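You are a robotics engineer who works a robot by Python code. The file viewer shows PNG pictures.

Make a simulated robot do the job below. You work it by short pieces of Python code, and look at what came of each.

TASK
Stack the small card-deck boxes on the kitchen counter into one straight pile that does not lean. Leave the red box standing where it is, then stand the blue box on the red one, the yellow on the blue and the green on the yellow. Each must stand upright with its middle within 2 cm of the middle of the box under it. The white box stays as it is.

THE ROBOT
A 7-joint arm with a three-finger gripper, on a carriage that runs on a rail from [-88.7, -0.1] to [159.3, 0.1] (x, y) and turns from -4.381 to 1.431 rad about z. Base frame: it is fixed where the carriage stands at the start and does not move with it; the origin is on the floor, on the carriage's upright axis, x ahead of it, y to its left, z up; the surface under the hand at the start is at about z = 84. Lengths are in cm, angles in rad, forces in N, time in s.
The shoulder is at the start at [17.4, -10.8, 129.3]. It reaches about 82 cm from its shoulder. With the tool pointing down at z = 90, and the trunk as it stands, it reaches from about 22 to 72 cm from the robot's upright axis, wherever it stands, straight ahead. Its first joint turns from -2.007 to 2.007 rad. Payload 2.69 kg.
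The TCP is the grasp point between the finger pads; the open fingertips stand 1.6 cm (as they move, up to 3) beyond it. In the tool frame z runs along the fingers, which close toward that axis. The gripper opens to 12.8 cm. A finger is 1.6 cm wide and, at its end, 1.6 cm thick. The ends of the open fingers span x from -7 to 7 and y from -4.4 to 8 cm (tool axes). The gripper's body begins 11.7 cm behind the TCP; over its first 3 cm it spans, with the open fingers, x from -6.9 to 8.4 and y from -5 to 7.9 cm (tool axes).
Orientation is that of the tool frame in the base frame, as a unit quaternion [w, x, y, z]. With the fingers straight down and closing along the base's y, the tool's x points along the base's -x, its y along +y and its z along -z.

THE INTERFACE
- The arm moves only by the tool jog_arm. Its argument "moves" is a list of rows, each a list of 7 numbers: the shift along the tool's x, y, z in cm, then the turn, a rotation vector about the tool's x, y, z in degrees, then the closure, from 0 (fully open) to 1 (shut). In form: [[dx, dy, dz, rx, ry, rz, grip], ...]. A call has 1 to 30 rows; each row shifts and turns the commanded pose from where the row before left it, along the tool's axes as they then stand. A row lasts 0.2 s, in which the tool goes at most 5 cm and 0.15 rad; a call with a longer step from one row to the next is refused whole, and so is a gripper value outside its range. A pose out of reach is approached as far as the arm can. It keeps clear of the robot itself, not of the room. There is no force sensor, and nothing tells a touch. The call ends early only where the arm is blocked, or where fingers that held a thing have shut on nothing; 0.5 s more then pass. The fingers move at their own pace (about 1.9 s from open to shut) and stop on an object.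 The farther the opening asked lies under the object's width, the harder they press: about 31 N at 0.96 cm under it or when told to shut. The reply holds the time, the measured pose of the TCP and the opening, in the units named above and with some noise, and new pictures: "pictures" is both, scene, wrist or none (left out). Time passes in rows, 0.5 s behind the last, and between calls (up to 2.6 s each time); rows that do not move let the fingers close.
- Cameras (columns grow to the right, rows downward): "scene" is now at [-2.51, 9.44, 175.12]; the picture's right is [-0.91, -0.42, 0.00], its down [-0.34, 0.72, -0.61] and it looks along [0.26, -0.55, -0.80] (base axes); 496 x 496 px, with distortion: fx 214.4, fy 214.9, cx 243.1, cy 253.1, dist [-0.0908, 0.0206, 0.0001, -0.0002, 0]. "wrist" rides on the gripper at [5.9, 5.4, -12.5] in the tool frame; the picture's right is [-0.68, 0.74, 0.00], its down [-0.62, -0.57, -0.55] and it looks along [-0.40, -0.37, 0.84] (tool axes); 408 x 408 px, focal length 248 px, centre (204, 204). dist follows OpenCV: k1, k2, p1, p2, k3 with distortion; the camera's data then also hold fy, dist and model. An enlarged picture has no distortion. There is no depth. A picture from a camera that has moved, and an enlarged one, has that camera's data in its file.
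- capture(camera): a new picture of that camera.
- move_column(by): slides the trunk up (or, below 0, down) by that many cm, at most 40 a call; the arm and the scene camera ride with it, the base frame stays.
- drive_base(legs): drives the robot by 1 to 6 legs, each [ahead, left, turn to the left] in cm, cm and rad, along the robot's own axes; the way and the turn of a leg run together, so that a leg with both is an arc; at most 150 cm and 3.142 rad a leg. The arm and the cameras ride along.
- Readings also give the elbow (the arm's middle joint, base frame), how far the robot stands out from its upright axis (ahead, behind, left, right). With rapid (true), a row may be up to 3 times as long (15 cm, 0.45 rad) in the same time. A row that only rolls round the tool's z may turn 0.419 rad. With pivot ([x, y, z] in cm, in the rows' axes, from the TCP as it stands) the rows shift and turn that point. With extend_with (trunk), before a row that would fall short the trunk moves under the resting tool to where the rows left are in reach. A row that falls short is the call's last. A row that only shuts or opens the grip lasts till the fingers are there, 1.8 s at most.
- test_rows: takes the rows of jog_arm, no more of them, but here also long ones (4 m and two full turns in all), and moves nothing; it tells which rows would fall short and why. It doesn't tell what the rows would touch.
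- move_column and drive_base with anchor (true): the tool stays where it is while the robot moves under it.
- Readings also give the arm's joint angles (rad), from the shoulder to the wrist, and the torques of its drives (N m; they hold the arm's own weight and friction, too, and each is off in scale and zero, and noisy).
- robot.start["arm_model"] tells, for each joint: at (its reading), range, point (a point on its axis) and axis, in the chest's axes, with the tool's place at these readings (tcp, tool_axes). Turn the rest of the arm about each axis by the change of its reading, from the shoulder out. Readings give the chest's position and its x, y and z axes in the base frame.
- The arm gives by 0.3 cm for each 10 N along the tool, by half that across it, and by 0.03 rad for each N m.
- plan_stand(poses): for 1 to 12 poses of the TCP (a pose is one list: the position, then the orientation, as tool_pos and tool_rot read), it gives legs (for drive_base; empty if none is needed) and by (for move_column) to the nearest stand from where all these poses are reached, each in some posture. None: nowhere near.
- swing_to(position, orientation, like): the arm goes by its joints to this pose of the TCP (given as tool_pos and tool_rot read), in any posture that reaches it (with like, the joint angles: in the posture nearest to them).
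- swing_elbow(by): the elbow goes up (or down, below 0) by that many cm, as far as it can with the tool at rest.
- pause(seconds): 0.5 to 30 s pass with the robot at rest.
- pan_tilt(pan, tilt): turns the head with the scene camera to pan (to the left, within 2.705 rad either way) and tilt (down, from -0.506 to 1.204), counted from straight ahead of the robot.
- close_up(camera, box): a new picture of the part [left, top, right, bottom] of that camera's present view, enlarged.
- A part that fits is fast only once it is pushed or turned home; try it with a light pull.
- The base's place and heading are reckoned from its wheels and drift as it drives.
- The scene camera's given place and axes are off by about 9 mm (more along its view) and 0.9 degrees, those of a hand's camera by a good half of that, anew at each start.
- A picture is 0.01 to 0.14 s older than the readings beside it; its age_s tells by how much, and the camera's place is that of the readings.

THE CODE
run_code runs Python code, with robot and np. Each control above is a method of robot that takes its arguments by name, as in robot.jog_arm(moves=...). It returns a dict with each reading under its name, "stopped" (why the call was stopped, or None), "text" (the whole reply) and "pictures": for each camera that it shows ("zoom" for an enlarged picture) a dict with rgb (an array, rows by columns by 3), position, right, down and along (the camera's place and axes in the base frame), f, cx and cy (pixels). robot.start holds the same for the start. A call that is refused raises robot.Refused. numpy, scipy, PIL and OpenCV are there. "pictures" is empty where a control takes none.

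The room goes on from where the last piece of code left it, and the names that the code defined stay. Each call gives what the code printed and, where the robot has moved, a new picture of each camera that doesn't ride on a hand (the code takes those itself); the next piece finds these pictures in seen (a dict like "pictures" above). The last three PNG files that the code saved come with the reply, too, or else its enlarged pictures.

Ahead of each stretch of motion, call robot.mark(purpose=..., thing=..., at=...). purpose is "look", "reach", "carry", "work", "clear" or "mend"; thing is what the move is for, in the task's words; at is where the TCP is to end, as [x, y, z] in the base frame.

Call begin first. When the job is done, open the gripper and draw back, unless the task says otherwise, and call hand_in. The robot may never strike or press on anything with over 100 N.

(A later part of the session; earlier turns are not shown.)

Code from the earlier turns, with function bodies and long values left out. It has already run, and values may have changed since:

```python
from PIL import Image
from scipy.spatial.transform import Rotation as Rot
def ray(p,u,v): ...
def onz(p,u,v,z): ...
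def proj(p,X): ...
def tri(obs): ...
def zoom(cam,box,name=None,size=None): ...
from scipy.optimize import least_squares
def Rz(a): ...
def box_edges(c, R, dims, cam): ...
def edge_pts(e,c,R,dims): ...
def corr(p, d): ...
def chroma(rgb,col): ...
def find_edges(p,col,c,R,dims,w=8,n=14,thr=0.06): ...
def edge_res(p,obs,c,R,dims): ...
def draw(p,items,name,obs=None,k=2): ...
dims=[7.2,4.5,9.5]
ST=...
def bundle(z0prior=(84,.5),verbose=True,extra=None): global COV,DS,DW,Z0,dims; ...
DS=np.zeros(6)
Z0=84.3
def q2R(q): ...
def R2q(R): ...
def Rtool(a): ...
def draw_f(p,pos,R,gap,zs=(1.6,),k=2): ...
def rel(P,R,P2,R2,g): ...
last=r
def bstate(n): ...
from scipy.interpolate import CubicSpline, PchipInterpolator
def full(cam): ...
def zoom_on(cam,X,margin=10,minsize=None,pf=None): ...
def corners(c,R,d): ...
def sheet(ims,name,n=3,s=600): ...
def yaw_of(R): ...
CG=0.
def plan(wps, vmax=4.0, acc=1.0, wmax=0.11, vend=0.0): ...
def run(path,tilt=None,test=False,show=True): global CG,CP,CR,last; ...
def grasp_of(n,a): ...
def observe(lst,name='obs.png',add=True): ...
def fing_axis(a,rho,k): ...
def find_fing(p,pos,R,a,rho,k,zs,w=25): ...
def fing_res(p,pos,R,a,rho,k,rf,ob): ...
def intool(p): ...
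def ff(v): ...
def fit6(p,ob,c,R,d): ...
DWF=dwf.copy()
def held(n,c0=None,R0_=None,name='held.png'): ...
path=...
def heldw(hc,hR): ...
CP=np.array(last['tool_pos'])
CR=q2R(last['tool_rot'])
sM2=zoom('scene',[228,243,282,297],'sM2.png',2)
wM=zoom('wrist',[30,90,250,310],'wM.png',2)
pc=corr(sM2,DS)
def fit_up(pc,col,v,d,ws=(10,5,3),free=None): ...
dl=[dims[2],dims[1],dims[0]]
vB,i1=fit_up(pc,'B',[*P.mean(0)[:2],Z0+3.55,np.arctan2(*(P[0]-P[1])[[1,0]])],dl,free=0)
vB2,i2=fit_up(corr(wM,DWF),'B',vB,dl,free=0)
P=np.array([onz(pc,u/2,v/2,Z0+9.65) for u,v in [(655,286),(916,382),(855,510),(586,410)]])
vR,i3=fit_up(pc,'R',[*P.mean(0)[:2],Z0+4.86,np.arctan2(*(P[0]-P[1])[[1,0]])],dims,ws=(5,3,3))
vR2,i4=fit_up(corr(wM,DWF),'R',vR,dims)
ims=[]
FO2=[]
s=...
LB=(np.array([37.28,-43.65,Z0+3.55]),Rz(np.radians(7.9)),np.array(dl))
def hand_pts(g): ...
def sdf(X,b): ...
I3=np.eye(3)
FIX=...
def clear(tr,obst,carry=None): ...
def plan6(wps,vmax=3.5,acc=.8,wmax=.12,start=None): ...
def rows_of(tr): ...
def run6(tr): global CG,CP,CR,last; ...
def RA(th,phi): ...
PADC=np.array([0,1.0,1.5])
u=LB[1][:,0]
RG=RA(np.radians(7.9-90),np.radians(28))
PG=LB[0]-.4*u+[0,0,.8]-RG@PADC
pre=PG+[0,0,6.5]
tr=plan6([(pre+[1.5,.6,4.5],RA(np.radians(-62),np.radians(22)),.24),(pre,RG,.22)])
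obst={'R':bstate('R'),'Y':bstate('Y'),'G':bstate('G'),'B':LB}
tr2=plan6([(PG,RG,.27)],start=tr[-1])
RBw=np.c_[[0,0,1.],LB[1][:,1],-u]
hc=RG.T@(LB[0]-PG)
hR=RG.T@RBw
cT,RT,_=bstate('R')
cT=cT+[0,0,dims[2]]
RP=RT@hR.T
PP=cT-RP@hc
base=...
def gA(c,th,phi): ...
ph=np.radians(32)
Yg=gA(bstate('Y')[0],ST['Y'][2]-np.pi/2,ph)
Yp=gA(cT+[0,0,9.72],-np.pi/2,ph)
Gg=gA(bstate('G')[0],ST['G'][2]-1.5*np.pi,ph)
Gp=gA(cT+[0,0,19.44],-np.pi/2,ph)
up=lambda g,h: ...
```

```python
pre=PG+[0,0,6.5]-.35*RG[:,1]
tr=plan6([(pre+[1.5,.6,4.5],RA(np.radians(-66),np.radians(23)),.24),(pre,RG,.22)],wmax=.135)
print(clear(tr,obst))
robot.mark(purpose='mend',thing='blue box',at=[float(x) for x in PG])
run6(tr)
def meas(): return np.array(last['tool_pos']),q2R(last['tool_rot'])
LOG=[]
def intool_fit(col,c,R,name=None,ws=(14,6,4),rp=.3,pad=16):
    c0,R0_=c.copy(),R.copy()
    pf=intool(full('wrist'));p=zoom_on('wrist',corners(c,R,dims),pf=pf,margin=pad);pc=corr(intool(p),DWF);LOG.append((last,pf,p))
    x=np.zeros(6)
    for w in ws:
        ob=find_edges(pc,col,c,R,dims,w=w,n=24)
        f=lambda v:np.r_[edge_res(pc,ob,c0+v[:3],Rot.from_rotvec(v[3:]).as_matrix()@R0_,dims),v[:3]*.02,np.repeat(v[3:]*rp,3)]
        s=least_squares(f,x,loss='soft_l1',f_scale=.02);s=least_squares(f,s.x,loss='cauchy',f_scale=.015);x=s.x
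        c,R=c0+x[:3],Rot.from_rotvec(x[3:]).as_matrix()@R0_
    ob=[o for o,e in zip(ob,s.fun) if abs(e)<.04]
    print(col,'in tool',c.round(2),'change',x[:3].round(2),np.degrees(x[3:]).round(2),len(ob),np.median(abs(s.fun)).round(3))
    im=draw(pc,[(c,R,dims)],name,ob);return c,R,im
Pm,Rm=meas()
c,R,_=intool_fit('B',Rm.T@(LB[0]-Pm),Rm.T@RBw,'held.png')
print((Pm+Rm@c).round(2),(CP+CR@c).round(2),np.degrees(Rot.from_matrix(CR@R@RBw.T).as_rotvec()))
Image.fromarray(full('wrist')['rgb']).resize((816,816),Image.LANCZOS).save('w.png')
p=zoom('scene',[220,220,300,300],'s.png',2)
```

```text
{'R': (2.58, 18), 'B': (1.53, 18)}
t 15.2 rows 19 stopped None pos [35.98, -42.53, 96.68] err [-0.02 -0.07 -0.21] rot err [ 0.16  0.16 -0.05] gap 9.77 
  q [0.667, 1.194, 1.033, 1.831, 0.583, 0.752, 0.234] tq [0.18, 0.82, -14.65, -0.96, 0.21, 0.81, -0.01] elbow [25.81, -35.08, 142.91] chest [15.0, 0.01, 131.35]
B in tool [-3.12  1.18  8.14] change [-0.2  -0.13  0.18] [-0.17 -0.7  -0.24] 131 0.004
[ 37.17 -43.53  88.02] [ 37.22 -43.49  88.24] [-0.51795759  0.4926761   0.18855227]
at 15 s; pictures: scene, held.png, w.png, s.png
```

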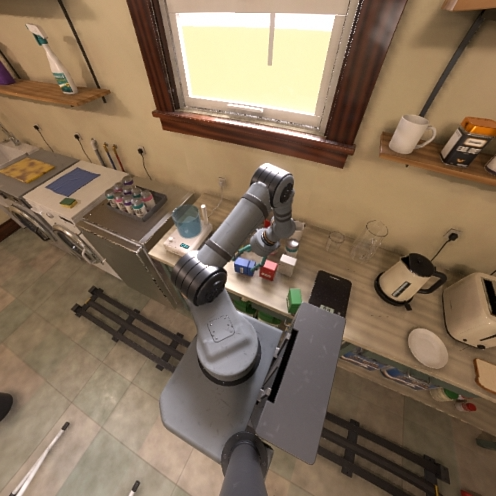

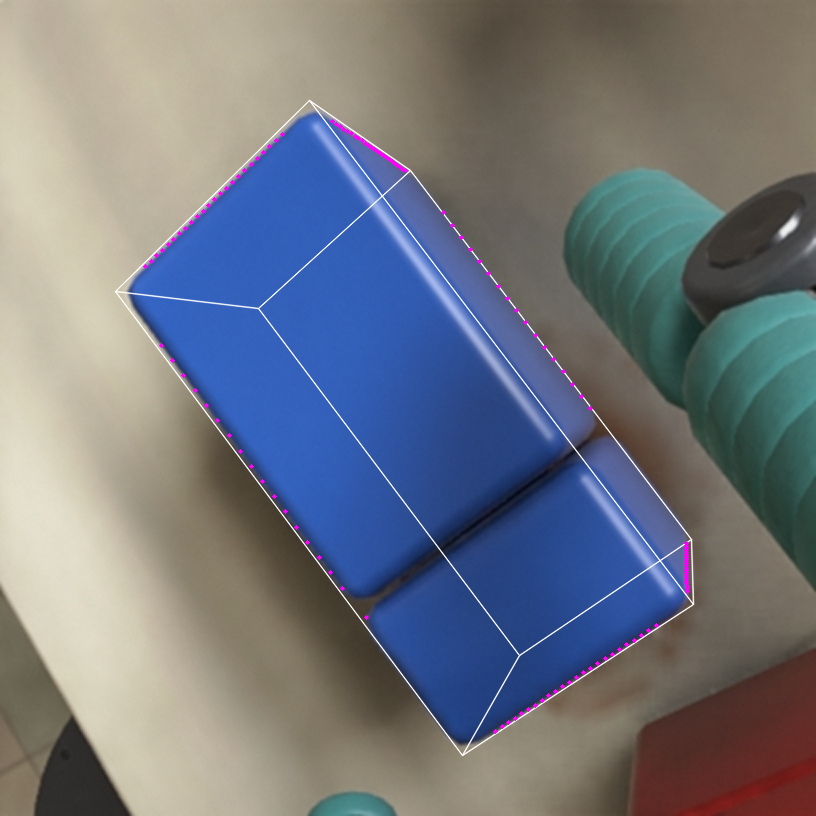

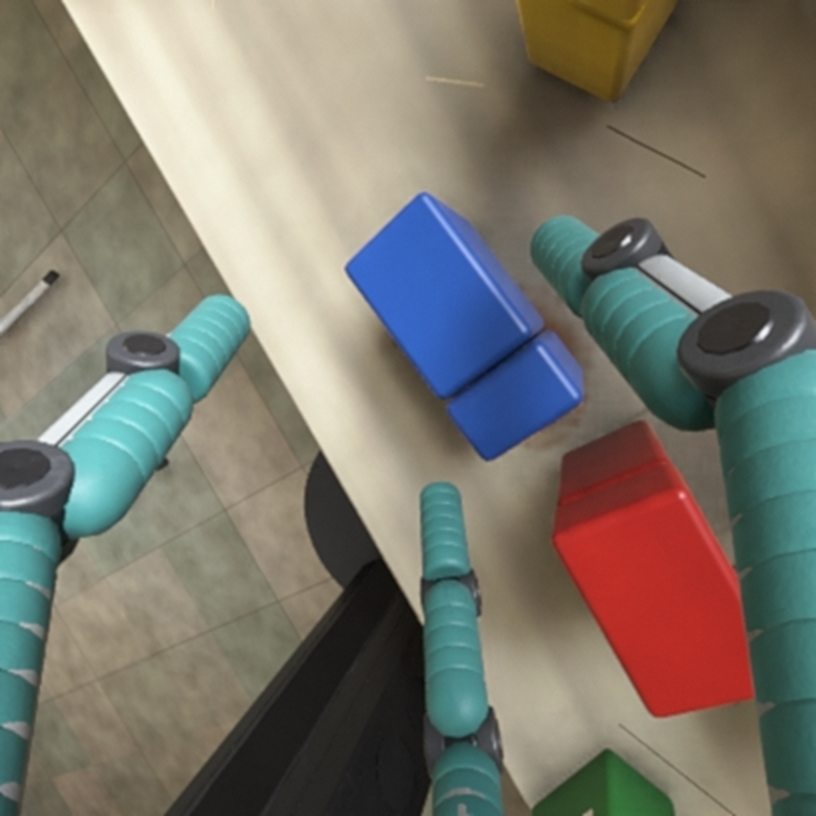

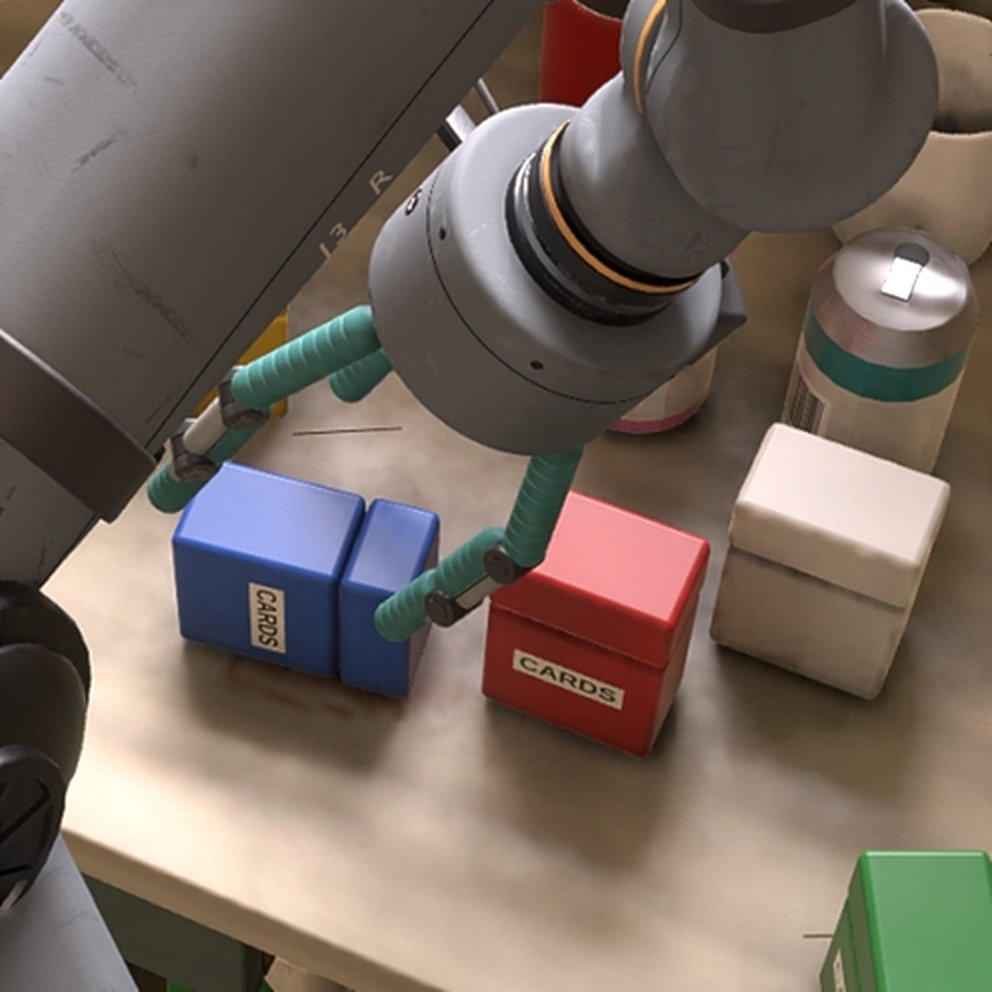

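```python
cB=CP+CR@c;LB=(cB,LB[1],LB[2])
PG=cB-.3*u+[0,0,.85]-RG@PADC
tr=plan6([(PG+[0,0,2]-.25*RG[:,1],RG,.24),(PG,RG,.33)],acc=.7)+[(PG,RG,g_) for g_ in(.42,.47,.51,.56,.56)]
print(clear(tr[:-4],{**obst,'B':LB}))
robot.mark(purpose='mend',thing='blue box',at=[float(x) for x in PG])
run6(tr)
def fingers(name=None,which=(90,330,210)):
    gap=last['finger_gap'];ims=[];pf=intool(full('wrist'))
    for a_ in which:
        A,B=fing_axis(a_,gap/2+.8,0);f=zoom_on('wrist',np.array([A+[0,0,-1],A+[0,0,3]]),pf=pf,minsize=80);pc=corr(intool(f),DWF)
        ims.append(draw_f(pc,np.zeros(3),I3,gap,(2.2,0)))
    if name: sheet(ims,name)
    return ims
hc,hR,im=intool_fit('B',RG.T@(cB-PG),RG.T@RBw,'held.png')
FI0=fingers('f.png');IM0=LOG[-1][1]['rgb']
p=zoom('scene',[220,225,290,295],'s.png',2)
```

```text
{'R': (1.46, 7), 'B': (0.24, 7), 'counter': (1.04, 6)}
t 18.6 rows 12 stopped None pos [36.03, -42.65, 90.26] err [-0.05 -0.01 -0.15] rot err [ 0.1  -0.18 -0.2 ] gap 6.5 
  q [0.661, 1.201, 1.248, 1.693, 0.682, 0.698, 0.148] tq [0.45, 0.63, -14.59, -0.28, 0.12, 1.0, -0.05] elbow [25.31, -36.88, 137.12] chest [15.0, -0.03, 131.35]
B in tool [-0.15  1.01  2.32] change [-0.01  0.01 -0.07] [-0.1  -1.97 -0.77] 101 0.003
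at 19 s; pictures: scene, held.png, f.png, s.png
```

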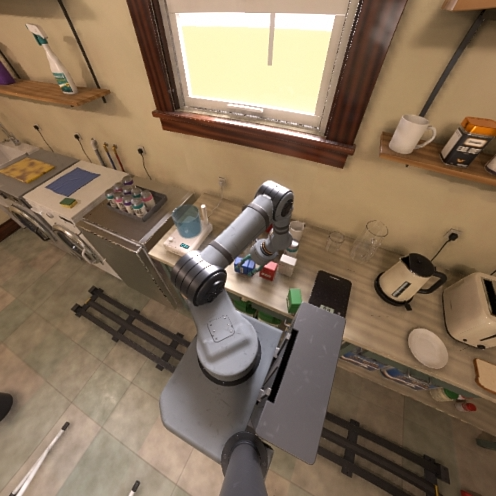

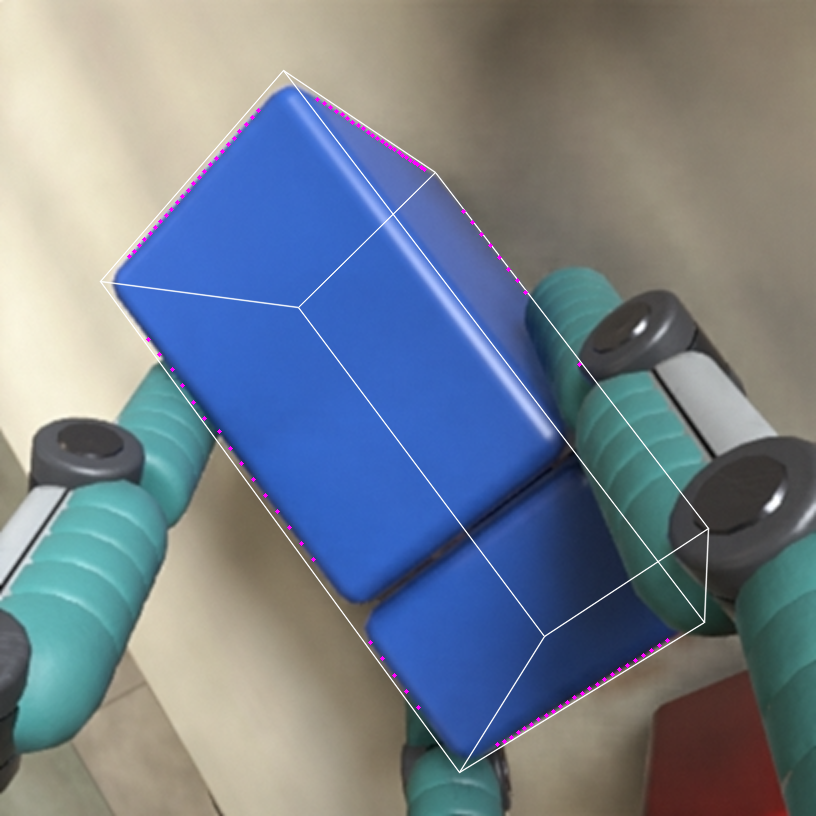

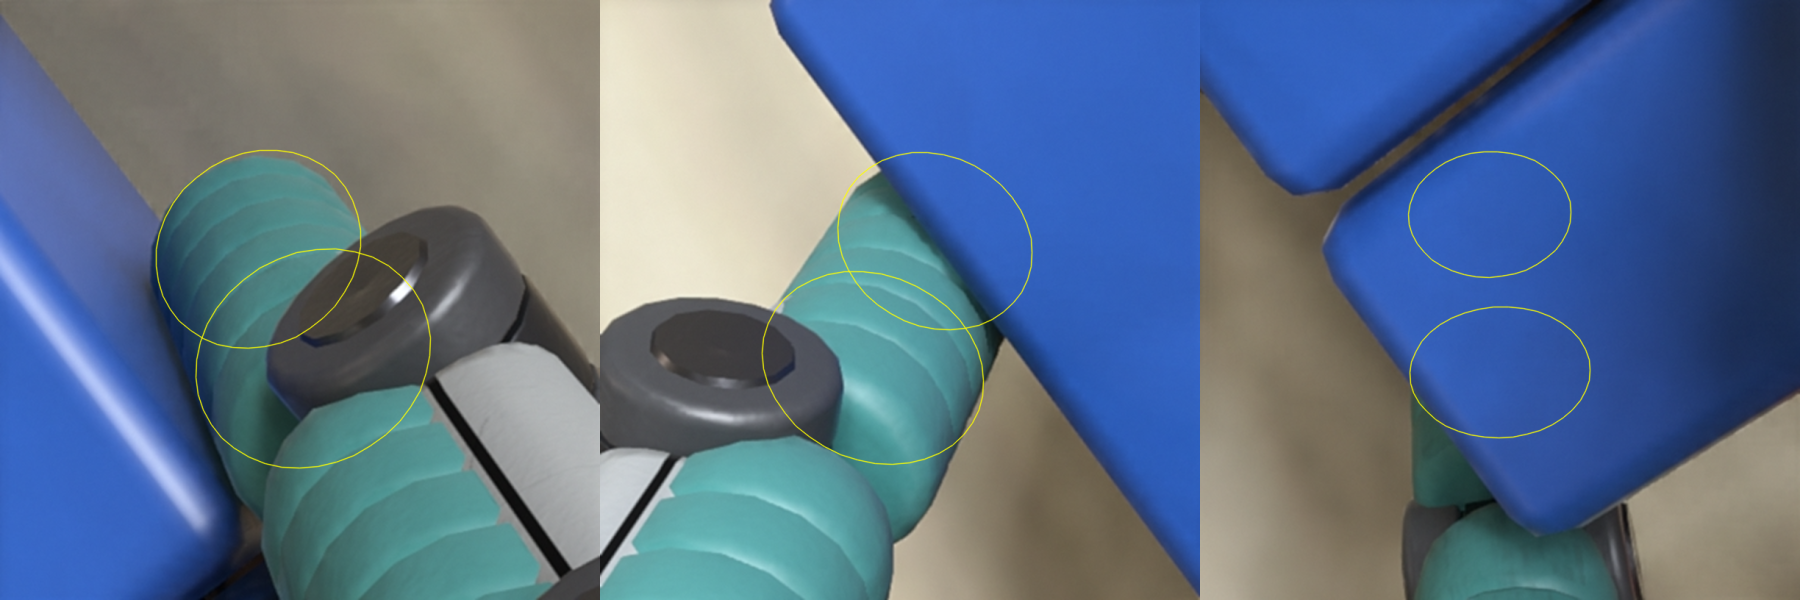

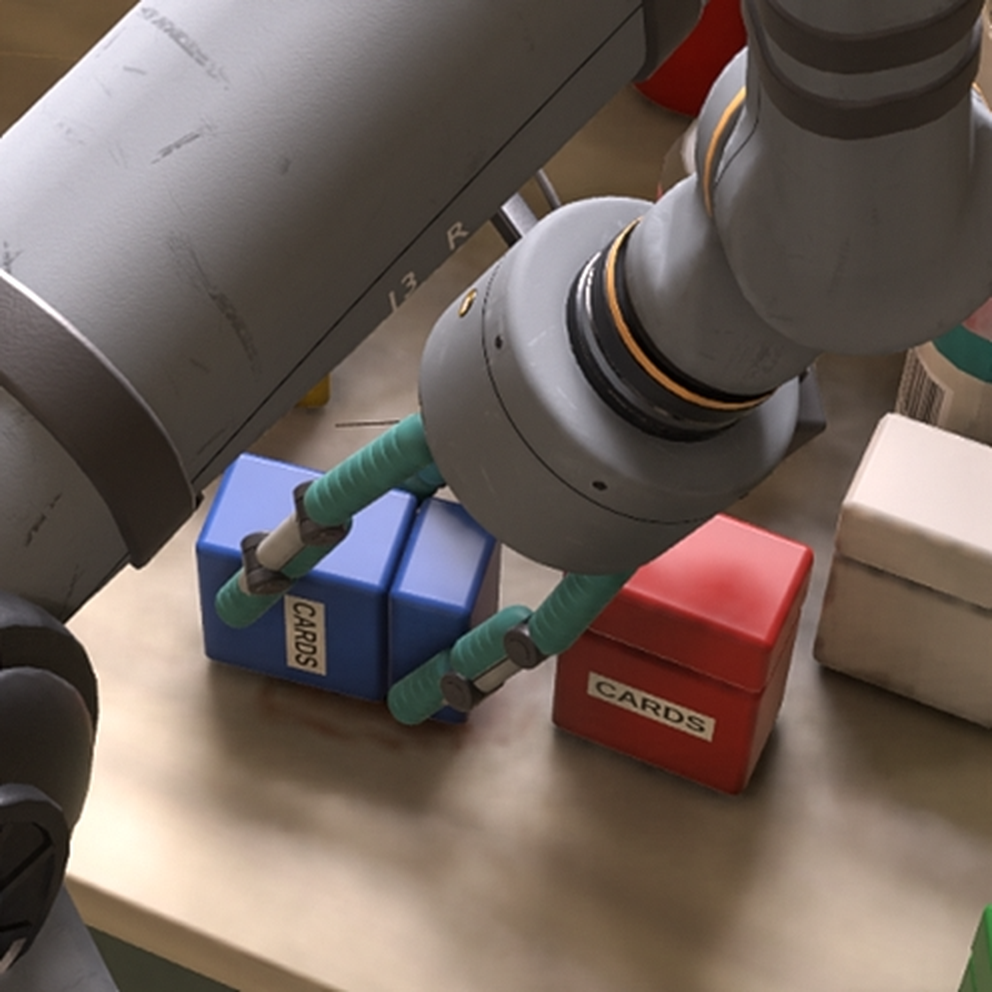

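```python
robot.mark(purpose='mend',thing='blue box',at=[float(x) for x in PG+[0,0,.7]])
run6([(PG+[0,0,h],RG,.56) for h in(.3,.7)])
hc1,hR1,im1=intool_fit('B',hc,hR)
last=robot.pause(seconds=1.5);print(last['finger_gap'],last['joint torques'],last['stopped'])
hc2,hR2,im2=intool_fit('B',hc,hR)
sheet([im,im1,im2],'held.png')
FI1=fingers('f.png')
```

```text
t 19.5 rows 2 stopped None pos [36.06, -42.55, 91.03] err [-0.02  0.09 -0.08] rot err [ 0.18 -0.17 -0.06] gap 6.5 
  q [0.66, 1.201, 1.225, 1.71, 0.672, 0.703, 0.157] tq [1.08, 0.58, -15.66, -1.01, 0.08, 1.27, 0.0] elbow [25.18, -36.72, 138.01] chest [15.0, -0.04, 131.35]
B in tool [-0.14  1.02  2.34] change [0.   0.01 0.02] [ 0.18  0.49 -0.16] 97 0.004
6.5 [0.78, 0.88, -15.13, -0.75, 0.16, 1.17, -0.07] None
B in tool [-0.15  1.01  2.32] change [0. 0. 0.] [-0.02  0.03 -0.04] 100 0.003
at 21 s; pictures: scene, held.png, f.png
```

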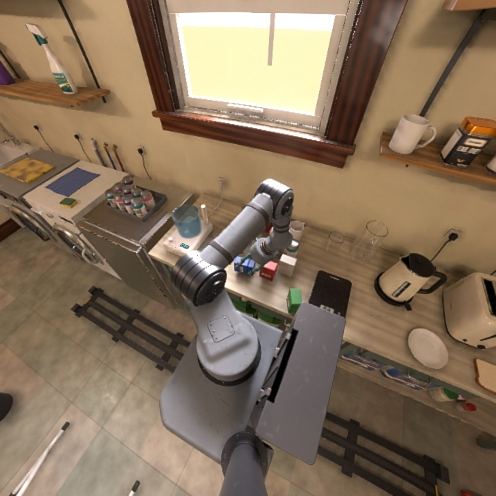

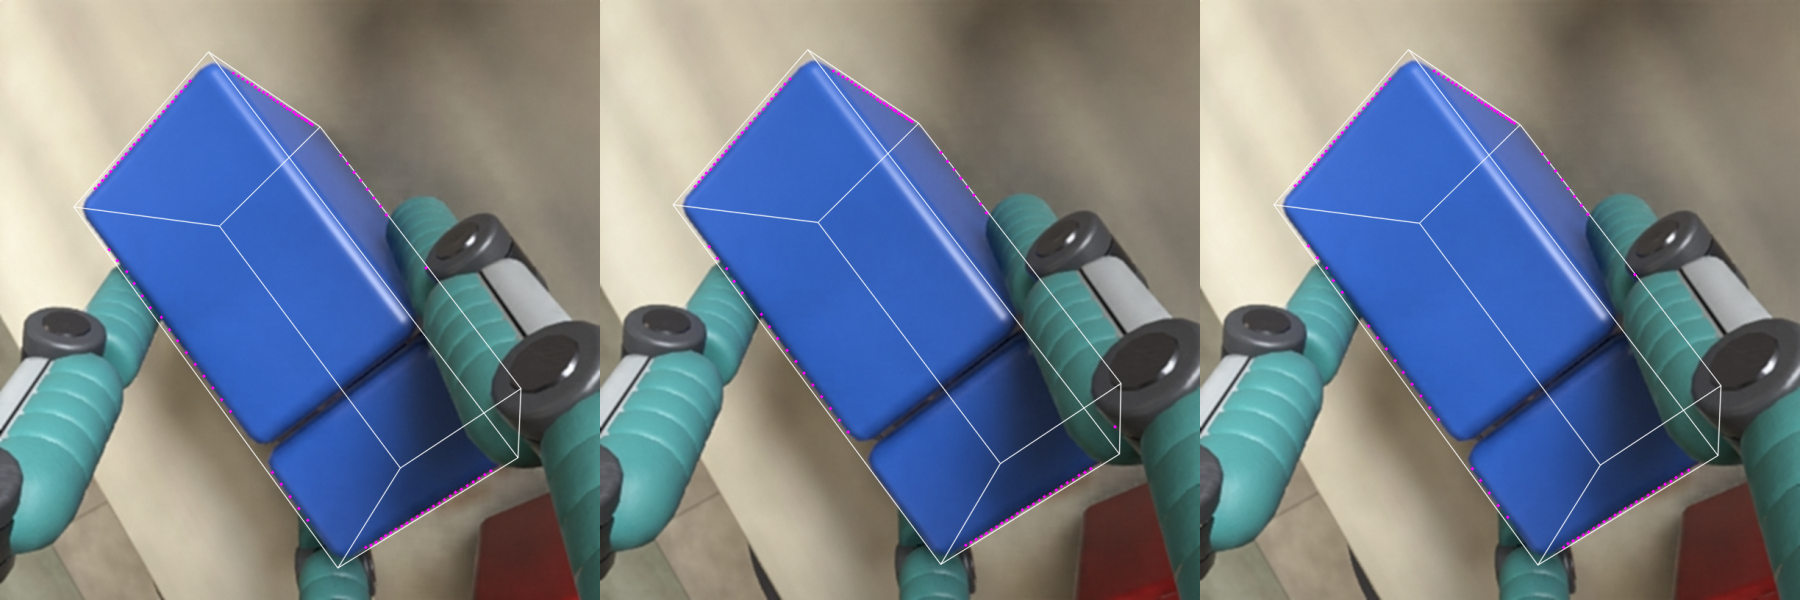

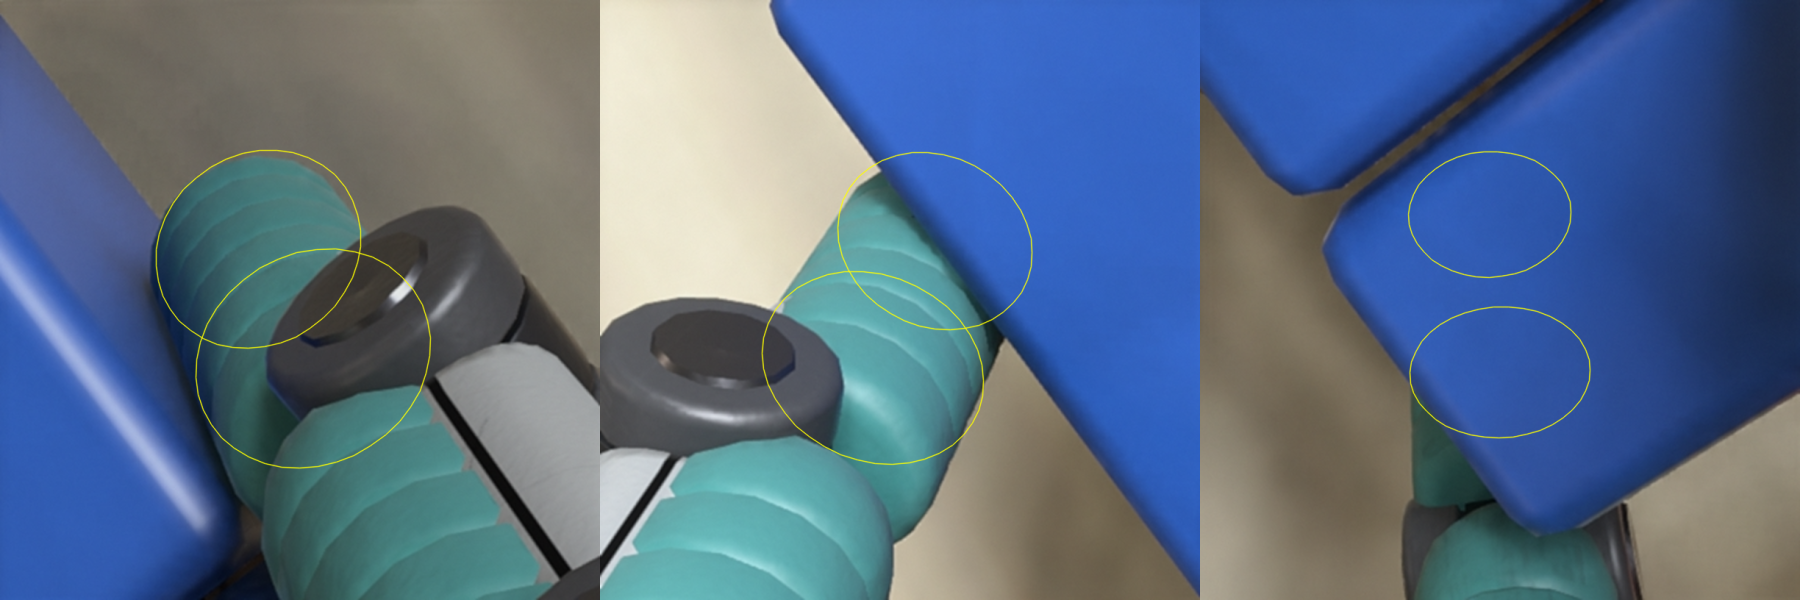

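```python
from scipy.spatial.transform import Slerp
def slerp(Ra,Rb,k): return Slerp([0,1],Rot.from_matrix([Ra,Rb]))(k).as_matrix()
hRe=slerp(RG.T@RBw,hR,.5)
cT,RT,_=bstate('R');cT=cT+[0,0,dims[2]];RP=RT@hRe.T;PP=cT-RP@hc
def at(cb,k): R=slerp(RG,RP,k);return (np.array(cb)-R@hc,R,.56)
tr=plan6([at([37.8,-43.5,93.5],.2),at([37.2,-44,99.5],.58),at([34,-44.8,102.3],.85),at(cT+[1.5,.2,2.9],.99),at(cT+[0,0,1.8],1)],vmax=3,acc=.6,wmax=.105)
print(len(tr),clear(tr,{'R':bstate('R'),'Y':bstate('Y')},(hc,hRe)))
robot.mark(purpose='carry',thing='blue box',at=[float(x) for x in PP])
run6(tr)
hc1,hR1,im1=intool_fit('B',hc,hR)
Pm,Rm=meas();cr,Rr,im2=intool_fit('R',Rm.T@(bstate('R')[0]-Pm),Rm.T@bstate('R')[1])
sheet([im1,im2],'held.png',s=816)
def relbox(c0,R0_,c1,R1_): print('rel pos',(R0_.T@(c1-c0)).round(2),'rel rot',np.degrees(Rot.from_matrix(R0_.T@R1_).as_rotvec()).round(2),'bottom centre over top',(R0_.T@(c1-R1_[:,2]*dims[2]/2-c0)-[0,0,dims[2]/2]).round(2))
relbox(cr,Rr,hc1,hR1);print('red world',(Pm+Rm@cr).round(2),np.degrees(Rot.from_matrix(Rm@Rr).as_rotvec()).round(2),'blue',(Pm+Rm@hc1).round(2),np.degrees(Rot.from_matrix(Rm@hR1).as_rotvec()).round(2))
Image.fromarray(full('wrist')['rgb']).resize((816,816),Image.LANCZOS).save('w.png')
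p=zoom_on('scene',np.vstack([corners(*bstate('R')),corners(*heldw(hc,hR))]),margin=6,minsize=50);draw(corr(p,DS),[bstate('R'),heldw(hc1,hR1)],'s.png');
```

```text
21 {'counter': (2.18, 0), 'box-counter': (0.78, 0), 'R': (1.36, 0), 'box-R': (1.8, 20), 'box-white': (2.71, 20)}
t 25.6 rows 21 stopped None pos [28.02, -44.85, 101.98] err [-0.02 -0.12 -0.11] rot err [-0.12 -0.09  0.12] gap 6.5 
  q [0.599, 0.494, 1.286, 1.487, -1.395, 1.489, 2.372] tq [0.85, 1.1, -15.87, -0.98, -0.71, 1.43, 0.06] elbow [47.05, -34.22, 136.27] chest [14.97, -0.04, 131.27]
B in tool [-0.13  1.03  2.32] change [0.01 0.03 0.  ] [ 0.4   0.96 -0.  ] 91 0.004
R in tool [10.36  0.44  7.84] change [ 0.52 -0.35 -0.01] [-1.3  -3.29 -2.06] 53 0.011
rel pos [-0.97 -0.23 11.82] rel rot [-0.78 -3.38 -2.1 ] bottom centre over top [-0.69 -0.31  2.11]
red world [ 26.21 -45.4   89.12] [1.16 3.31 2.61] blue [ 25.93 -45.91 100.97] [ 0.39 -0.07  0.5 ]
at 26 s; pictures: scene, held.png, w.png, s.png
```

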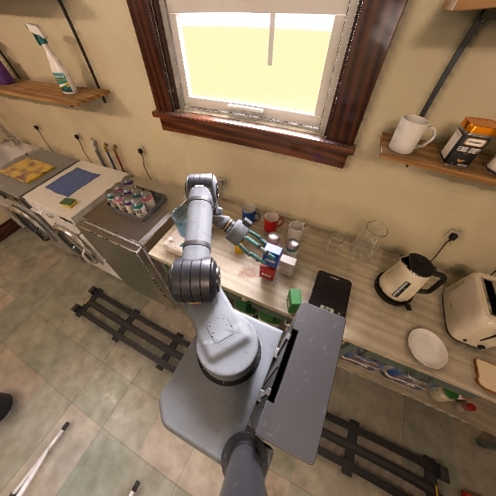

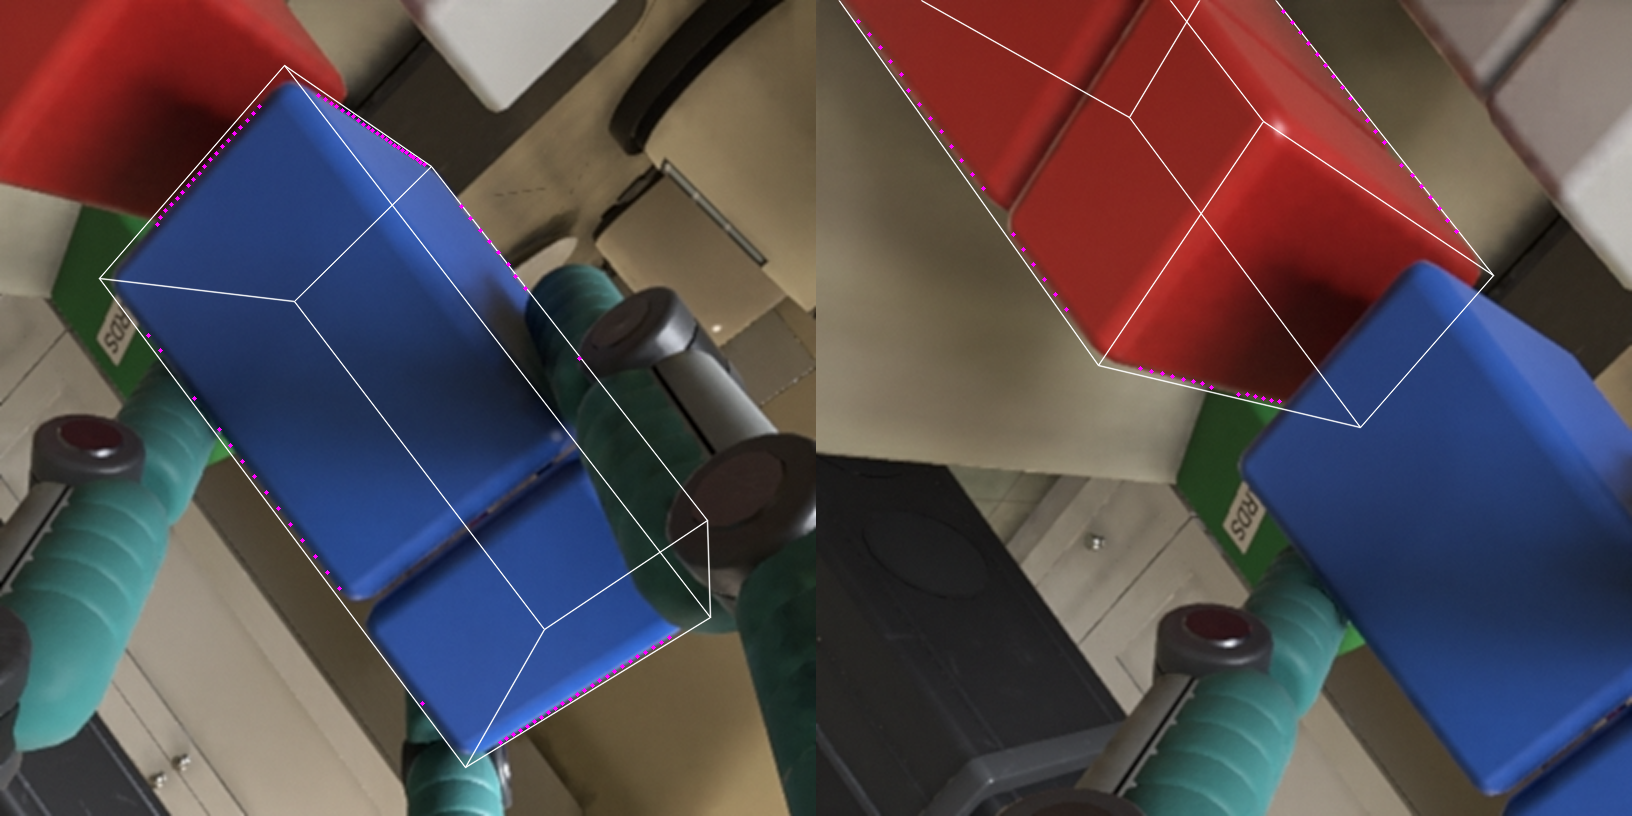

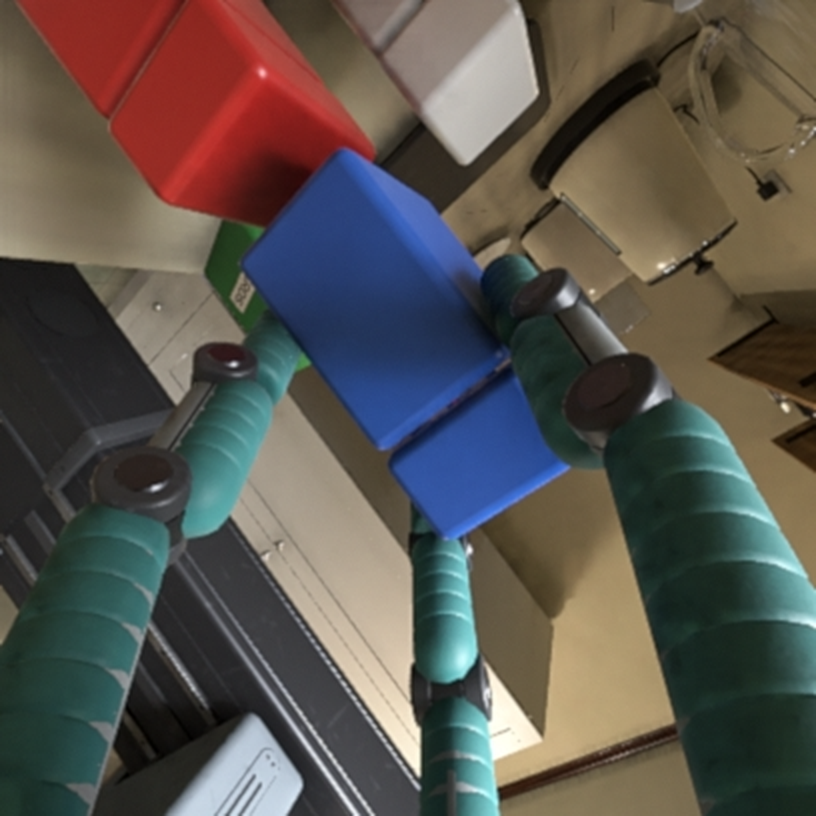

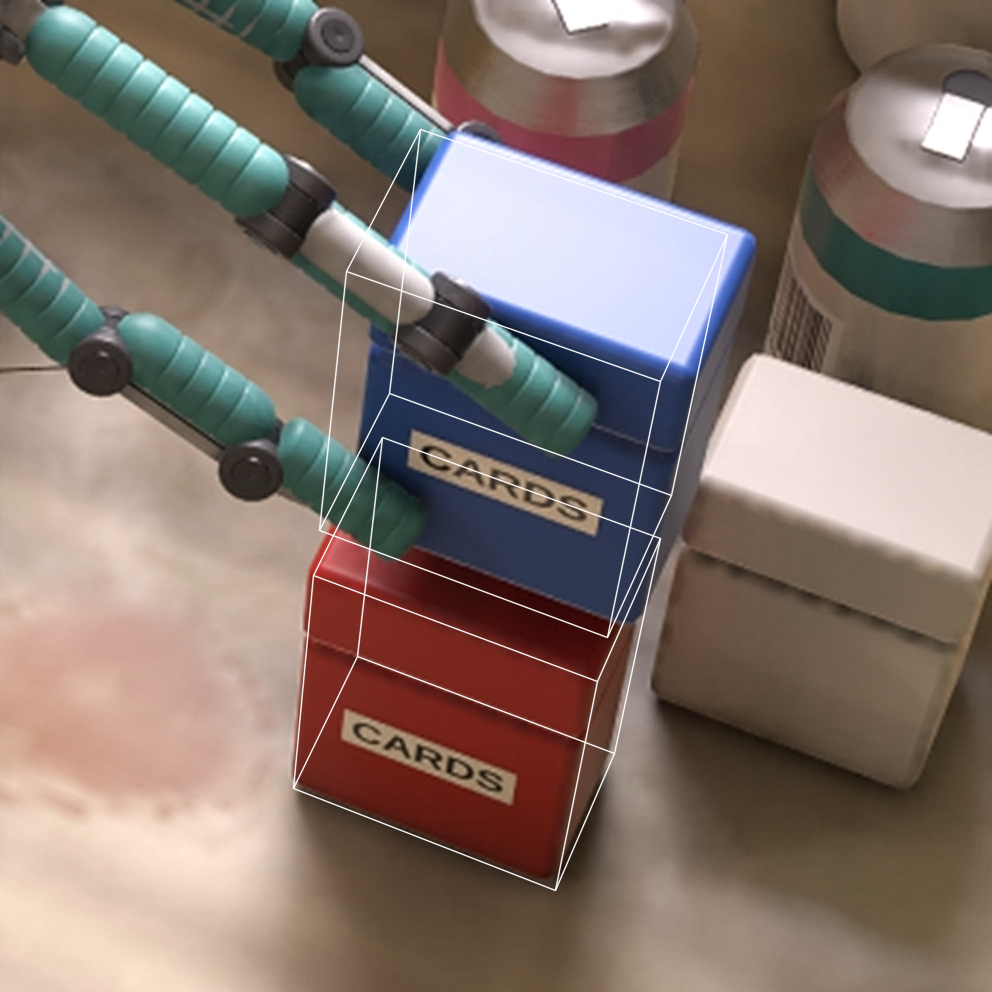

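```python
def occluded(o,X,S=None,boxes=(),m=.25):
    d=X-o;L=np.linalg.norm(d);d=d/L
    if S is not None:
        t=(S[:,:3]-o)@d;dist=np.linalg.norm(S[:,:3]-o-t[:,None]*d,axis=1)
        if np.any((dist<S[:,3]+m)&(t>3)&(t<L+1)): return True
    T=o+np.linspace(max(0,L-25),L-.6,120)[:,None]*d
    return any(sdf(T,b).min()<.12 for b in boxes)
def vis_edges(p,col,c,R,w,S,boxes,thr=.04):
    out=[]
    for e,x in find_edges(p,col,c,R,dims,w=w,n=24,thr=thr):
        A,B=edge_pts(e,c,R,dims);o,d=ray(p,*x);t=np.linalg.lstsq(np.c_[d,A-B],A-o,rcond=None)[0][0]
        if not occluded(o,o+d*t,S,boxes): out.append((e,x))
    return out
rv=lambda v:Rot.from_rotvec(v).as_matrix()
def fingS():
    S=hand_pts(1-last['finger_gap']/12.8);return S
def joint(col,hc,hR,sup,d0=np.zeros(3),ws=((14,22),(7,10),(4,5)),name='joint.png'):
    Pm,Rm=meas();cs0,Rs0,_=bstate(sup);S=fingS();Sf=S[:54]
    pf=intool(full('wrist'))
    pw1=corr(intool(zoom_on('wrist',corners(hc,hR,dims),pf=pf,margin=16)),DWF)
    pw2=corr(intool(zoom_on('wrist',corners(Rm.T@(cs0-Pm),Rm.T@Rs0,dims),pf=pf,margin=16)),DWF)
    ps=corr(zoom_on('scene',np.vstack([corners(cs0,Rs0,dims),corners(*heldw(hc,hR))]),margin=6,minsize=50),DS)
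    def un(v):
        P,R=Pm+v[:3],rv(v[3:6])@Rm;h,HR=hc+v[6:9],rv(v[9:12])@hR;cs,Rs=cs0+v[12:15],Rz(v[15])@Rs0
        return P,R,(h,HR),(R.T@(cs-P),R.T@Rs),(P+R@h,R@HR),(cs,Rs)
    v=np.zeros(16);v[:3]=d0
    for w_s,w_w in ws:
        P,R,a,b,c,d=un(v);Sw=np.c_[P+S[:,:3]@R.T,S[:,3]]
        obs=[vis_edges(pw1,col,*a,min(w_w,8),Sf,[]),vis_edges(pw2,sup,*b,w_w,Sf,[(*a,dims)]),vis_edges(ps,col,*c,w_s,Sw,[]),vis_edges(ps,sup,*d,min(w_s,6),Sw,[(*c,dims)])]
        def f(v):
            _,_,*B=un(v);r=[]
            for p,ob,bx,sg in zip((pw1,pw2,ps,ps),obs,B,(.02,.02,.035,.035)):
                e=edge_res(p,ob,*bx,dims)/sg;r.append(np.sign(e)*np.sqrt(np.log1p(e**2))*.5)
            return np.concatenate(r+[v[:3]/.6,v[3:6]/.015,v[6:9]/.1,v[9:12]/.015,v[12:14]/.3,[v[14]/.1,v[15]/.02]])
        s=least_squares(f,v,x_scale='jac',max_nfev=25);v=s.x
    sd=np.sqrt(np.diag(np.linalg.inv(s.jac.T@s.jac)))
    P,R,*B=un(v)
    print('n',[len(o) for o in obs],'cost',round(s.cost,1),'tool err',v[:3].round(2),np.degrees(v[3:6]).round(2),'sd',sd[:3].round(2),np.degrees(sd[3:6]).round(2));print('in hand',v[6:9].round(2),np.degrees(v[9:12]).round(2),'support',B[3][0].round(2),np.degrees(v[15]+ST[sup][2]).round(2))
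    relbox(*B[3],*B[2])
    sheet([draw(pw1,[(*B[0],dims)],None,obs[0]),draw(pw2,[(*B[1],dims)],None,obs[1]),draw(ps,[(*B[2],dims),(*B[3],dims)],None,obs[2]+obs[3])],name,s=660)
    return P,R,B
Pt,Rt,B=joint('B',hc1,hR1,'R',d0=np.array([-.5,-.3,0]))
```

```text
n [96, 53, 101, 84] cost 28.9 tool err [-0.58 -0.16  0.29] [-0.09  0.12 -0.09] sd [0.03 0.07 0.09] [0.24 0.38 0.39]
in hand [-0.    0.01 -0.01] [ 0.09 -0.16 -0.18] support [ 26.08 -45.77  89.61] -0.22
rel pos [-0.73 -0.3  11.66] rel rot [0.51 0.21 0.64] bottom centre over top [-0.75 -0.26  1.94]
at 26 s; pictures: joint.png
```

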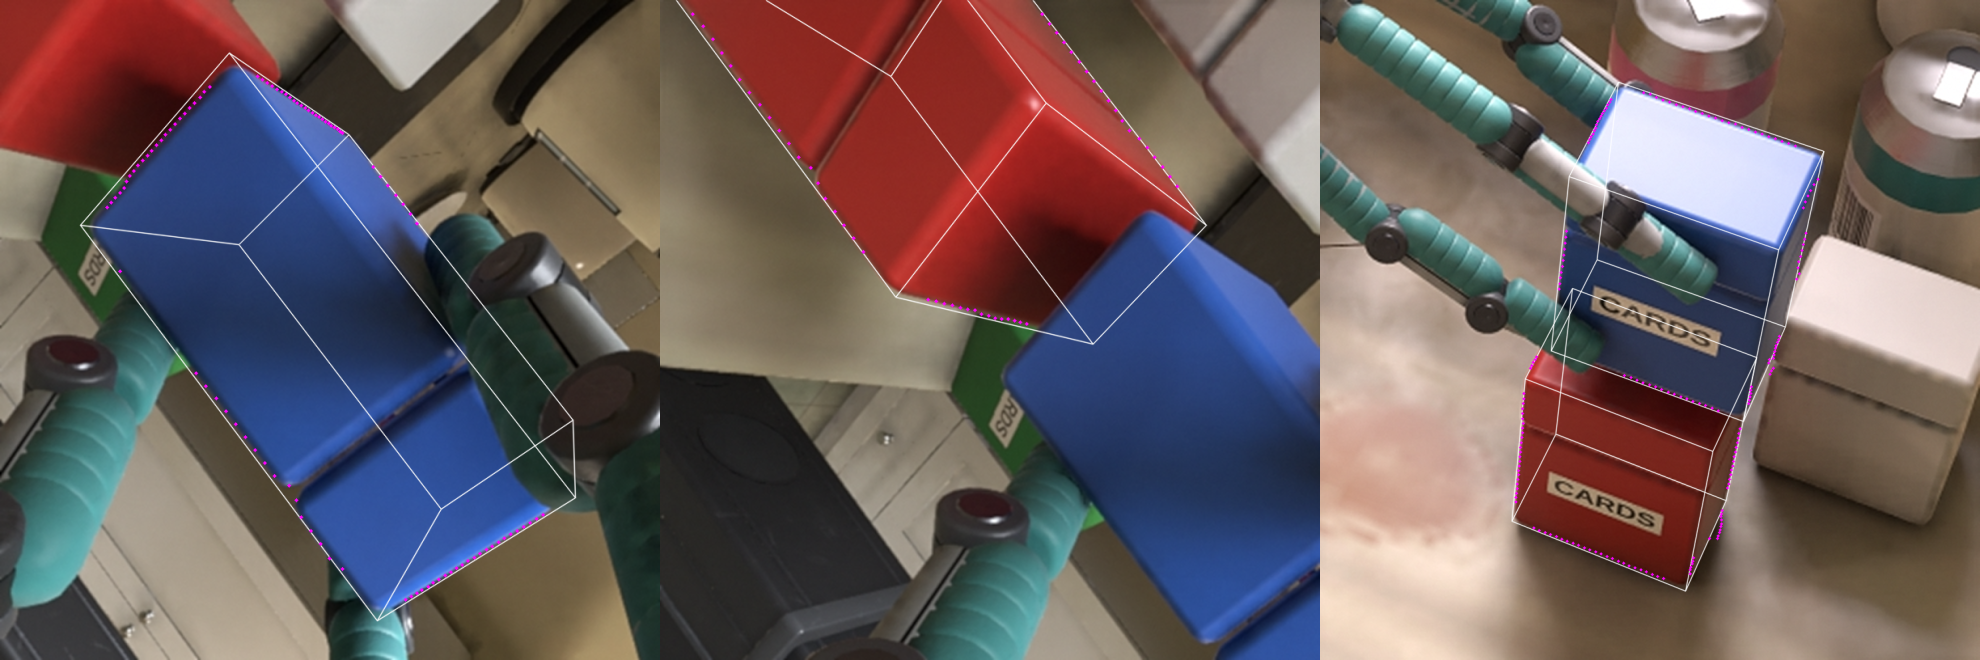

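```python
def target_from(B,Pt,Rt,dz=0,xy=None):
    (cb,Rb),(cs,Rs)=B[2],B[3];dR=Rs@Rb.T;goal=cs+[0,0,dims[2]+dz]
    if xy is not None: goal[:2]=xy
    Pn=goal-dR@(cb-Pt);return CP+(Pn-Pt),dR@CR
ST['R'][:3]=[*B[3][0][:2],0.0]
PP,RP=target_from(B,Pt,Rt,0);print(PP)
robot.mark(purpose='carry',thing='blue box',at=[float(x) for x in PP])
tr=plan6([(PP+[0,0,.8],RP,.56),(PP,RP,.56)],acc=.25)
run6(tr)
hc1,hR1=B[0]
Pt,Rt,B=joint('B',hc1,hR1,'R',d0=np.array([-.55,-.15,.2]))
```

```text
[ 28.78222908 -44.44002566 100.14680922]
t 27.1 rows 6 stopped None pos [28.74, -44.51, 100.07] err [-0.04 -0.07 -0.08] rot err [-0.02 -0.04  0.07] gap 6.5 
  q [0.597, 0.478, 1.347, 1.429, -1.375, 1.491, 2.389] tq [0.88, 0.37, -15.68, -1.27, -0.75, 1.46, -0.01] elbow [47.84, -34.21, 134.4] chest [14.97, -0.02, 131.27]
n [96, 48, 111, 86] cost 18.3 tool err [-0.49 -0.19  0.25] [-0.22 -0.37 -0.04] sd [0.03 0.08 0.11] [0.26 0.38 0.34]
in hand [ 0.   -0.   -0.02] [-0.08 -0.23 -0.09] support [ 26.13 -45.82  89.57] 0.1
rel pos [0.05 0.07 9.75] rel rot [ 0.01 -0.21 -0.21] bottom centre over top [0.07 0.07 0.03]
at 27 s; pictures: scene, joint.png
```

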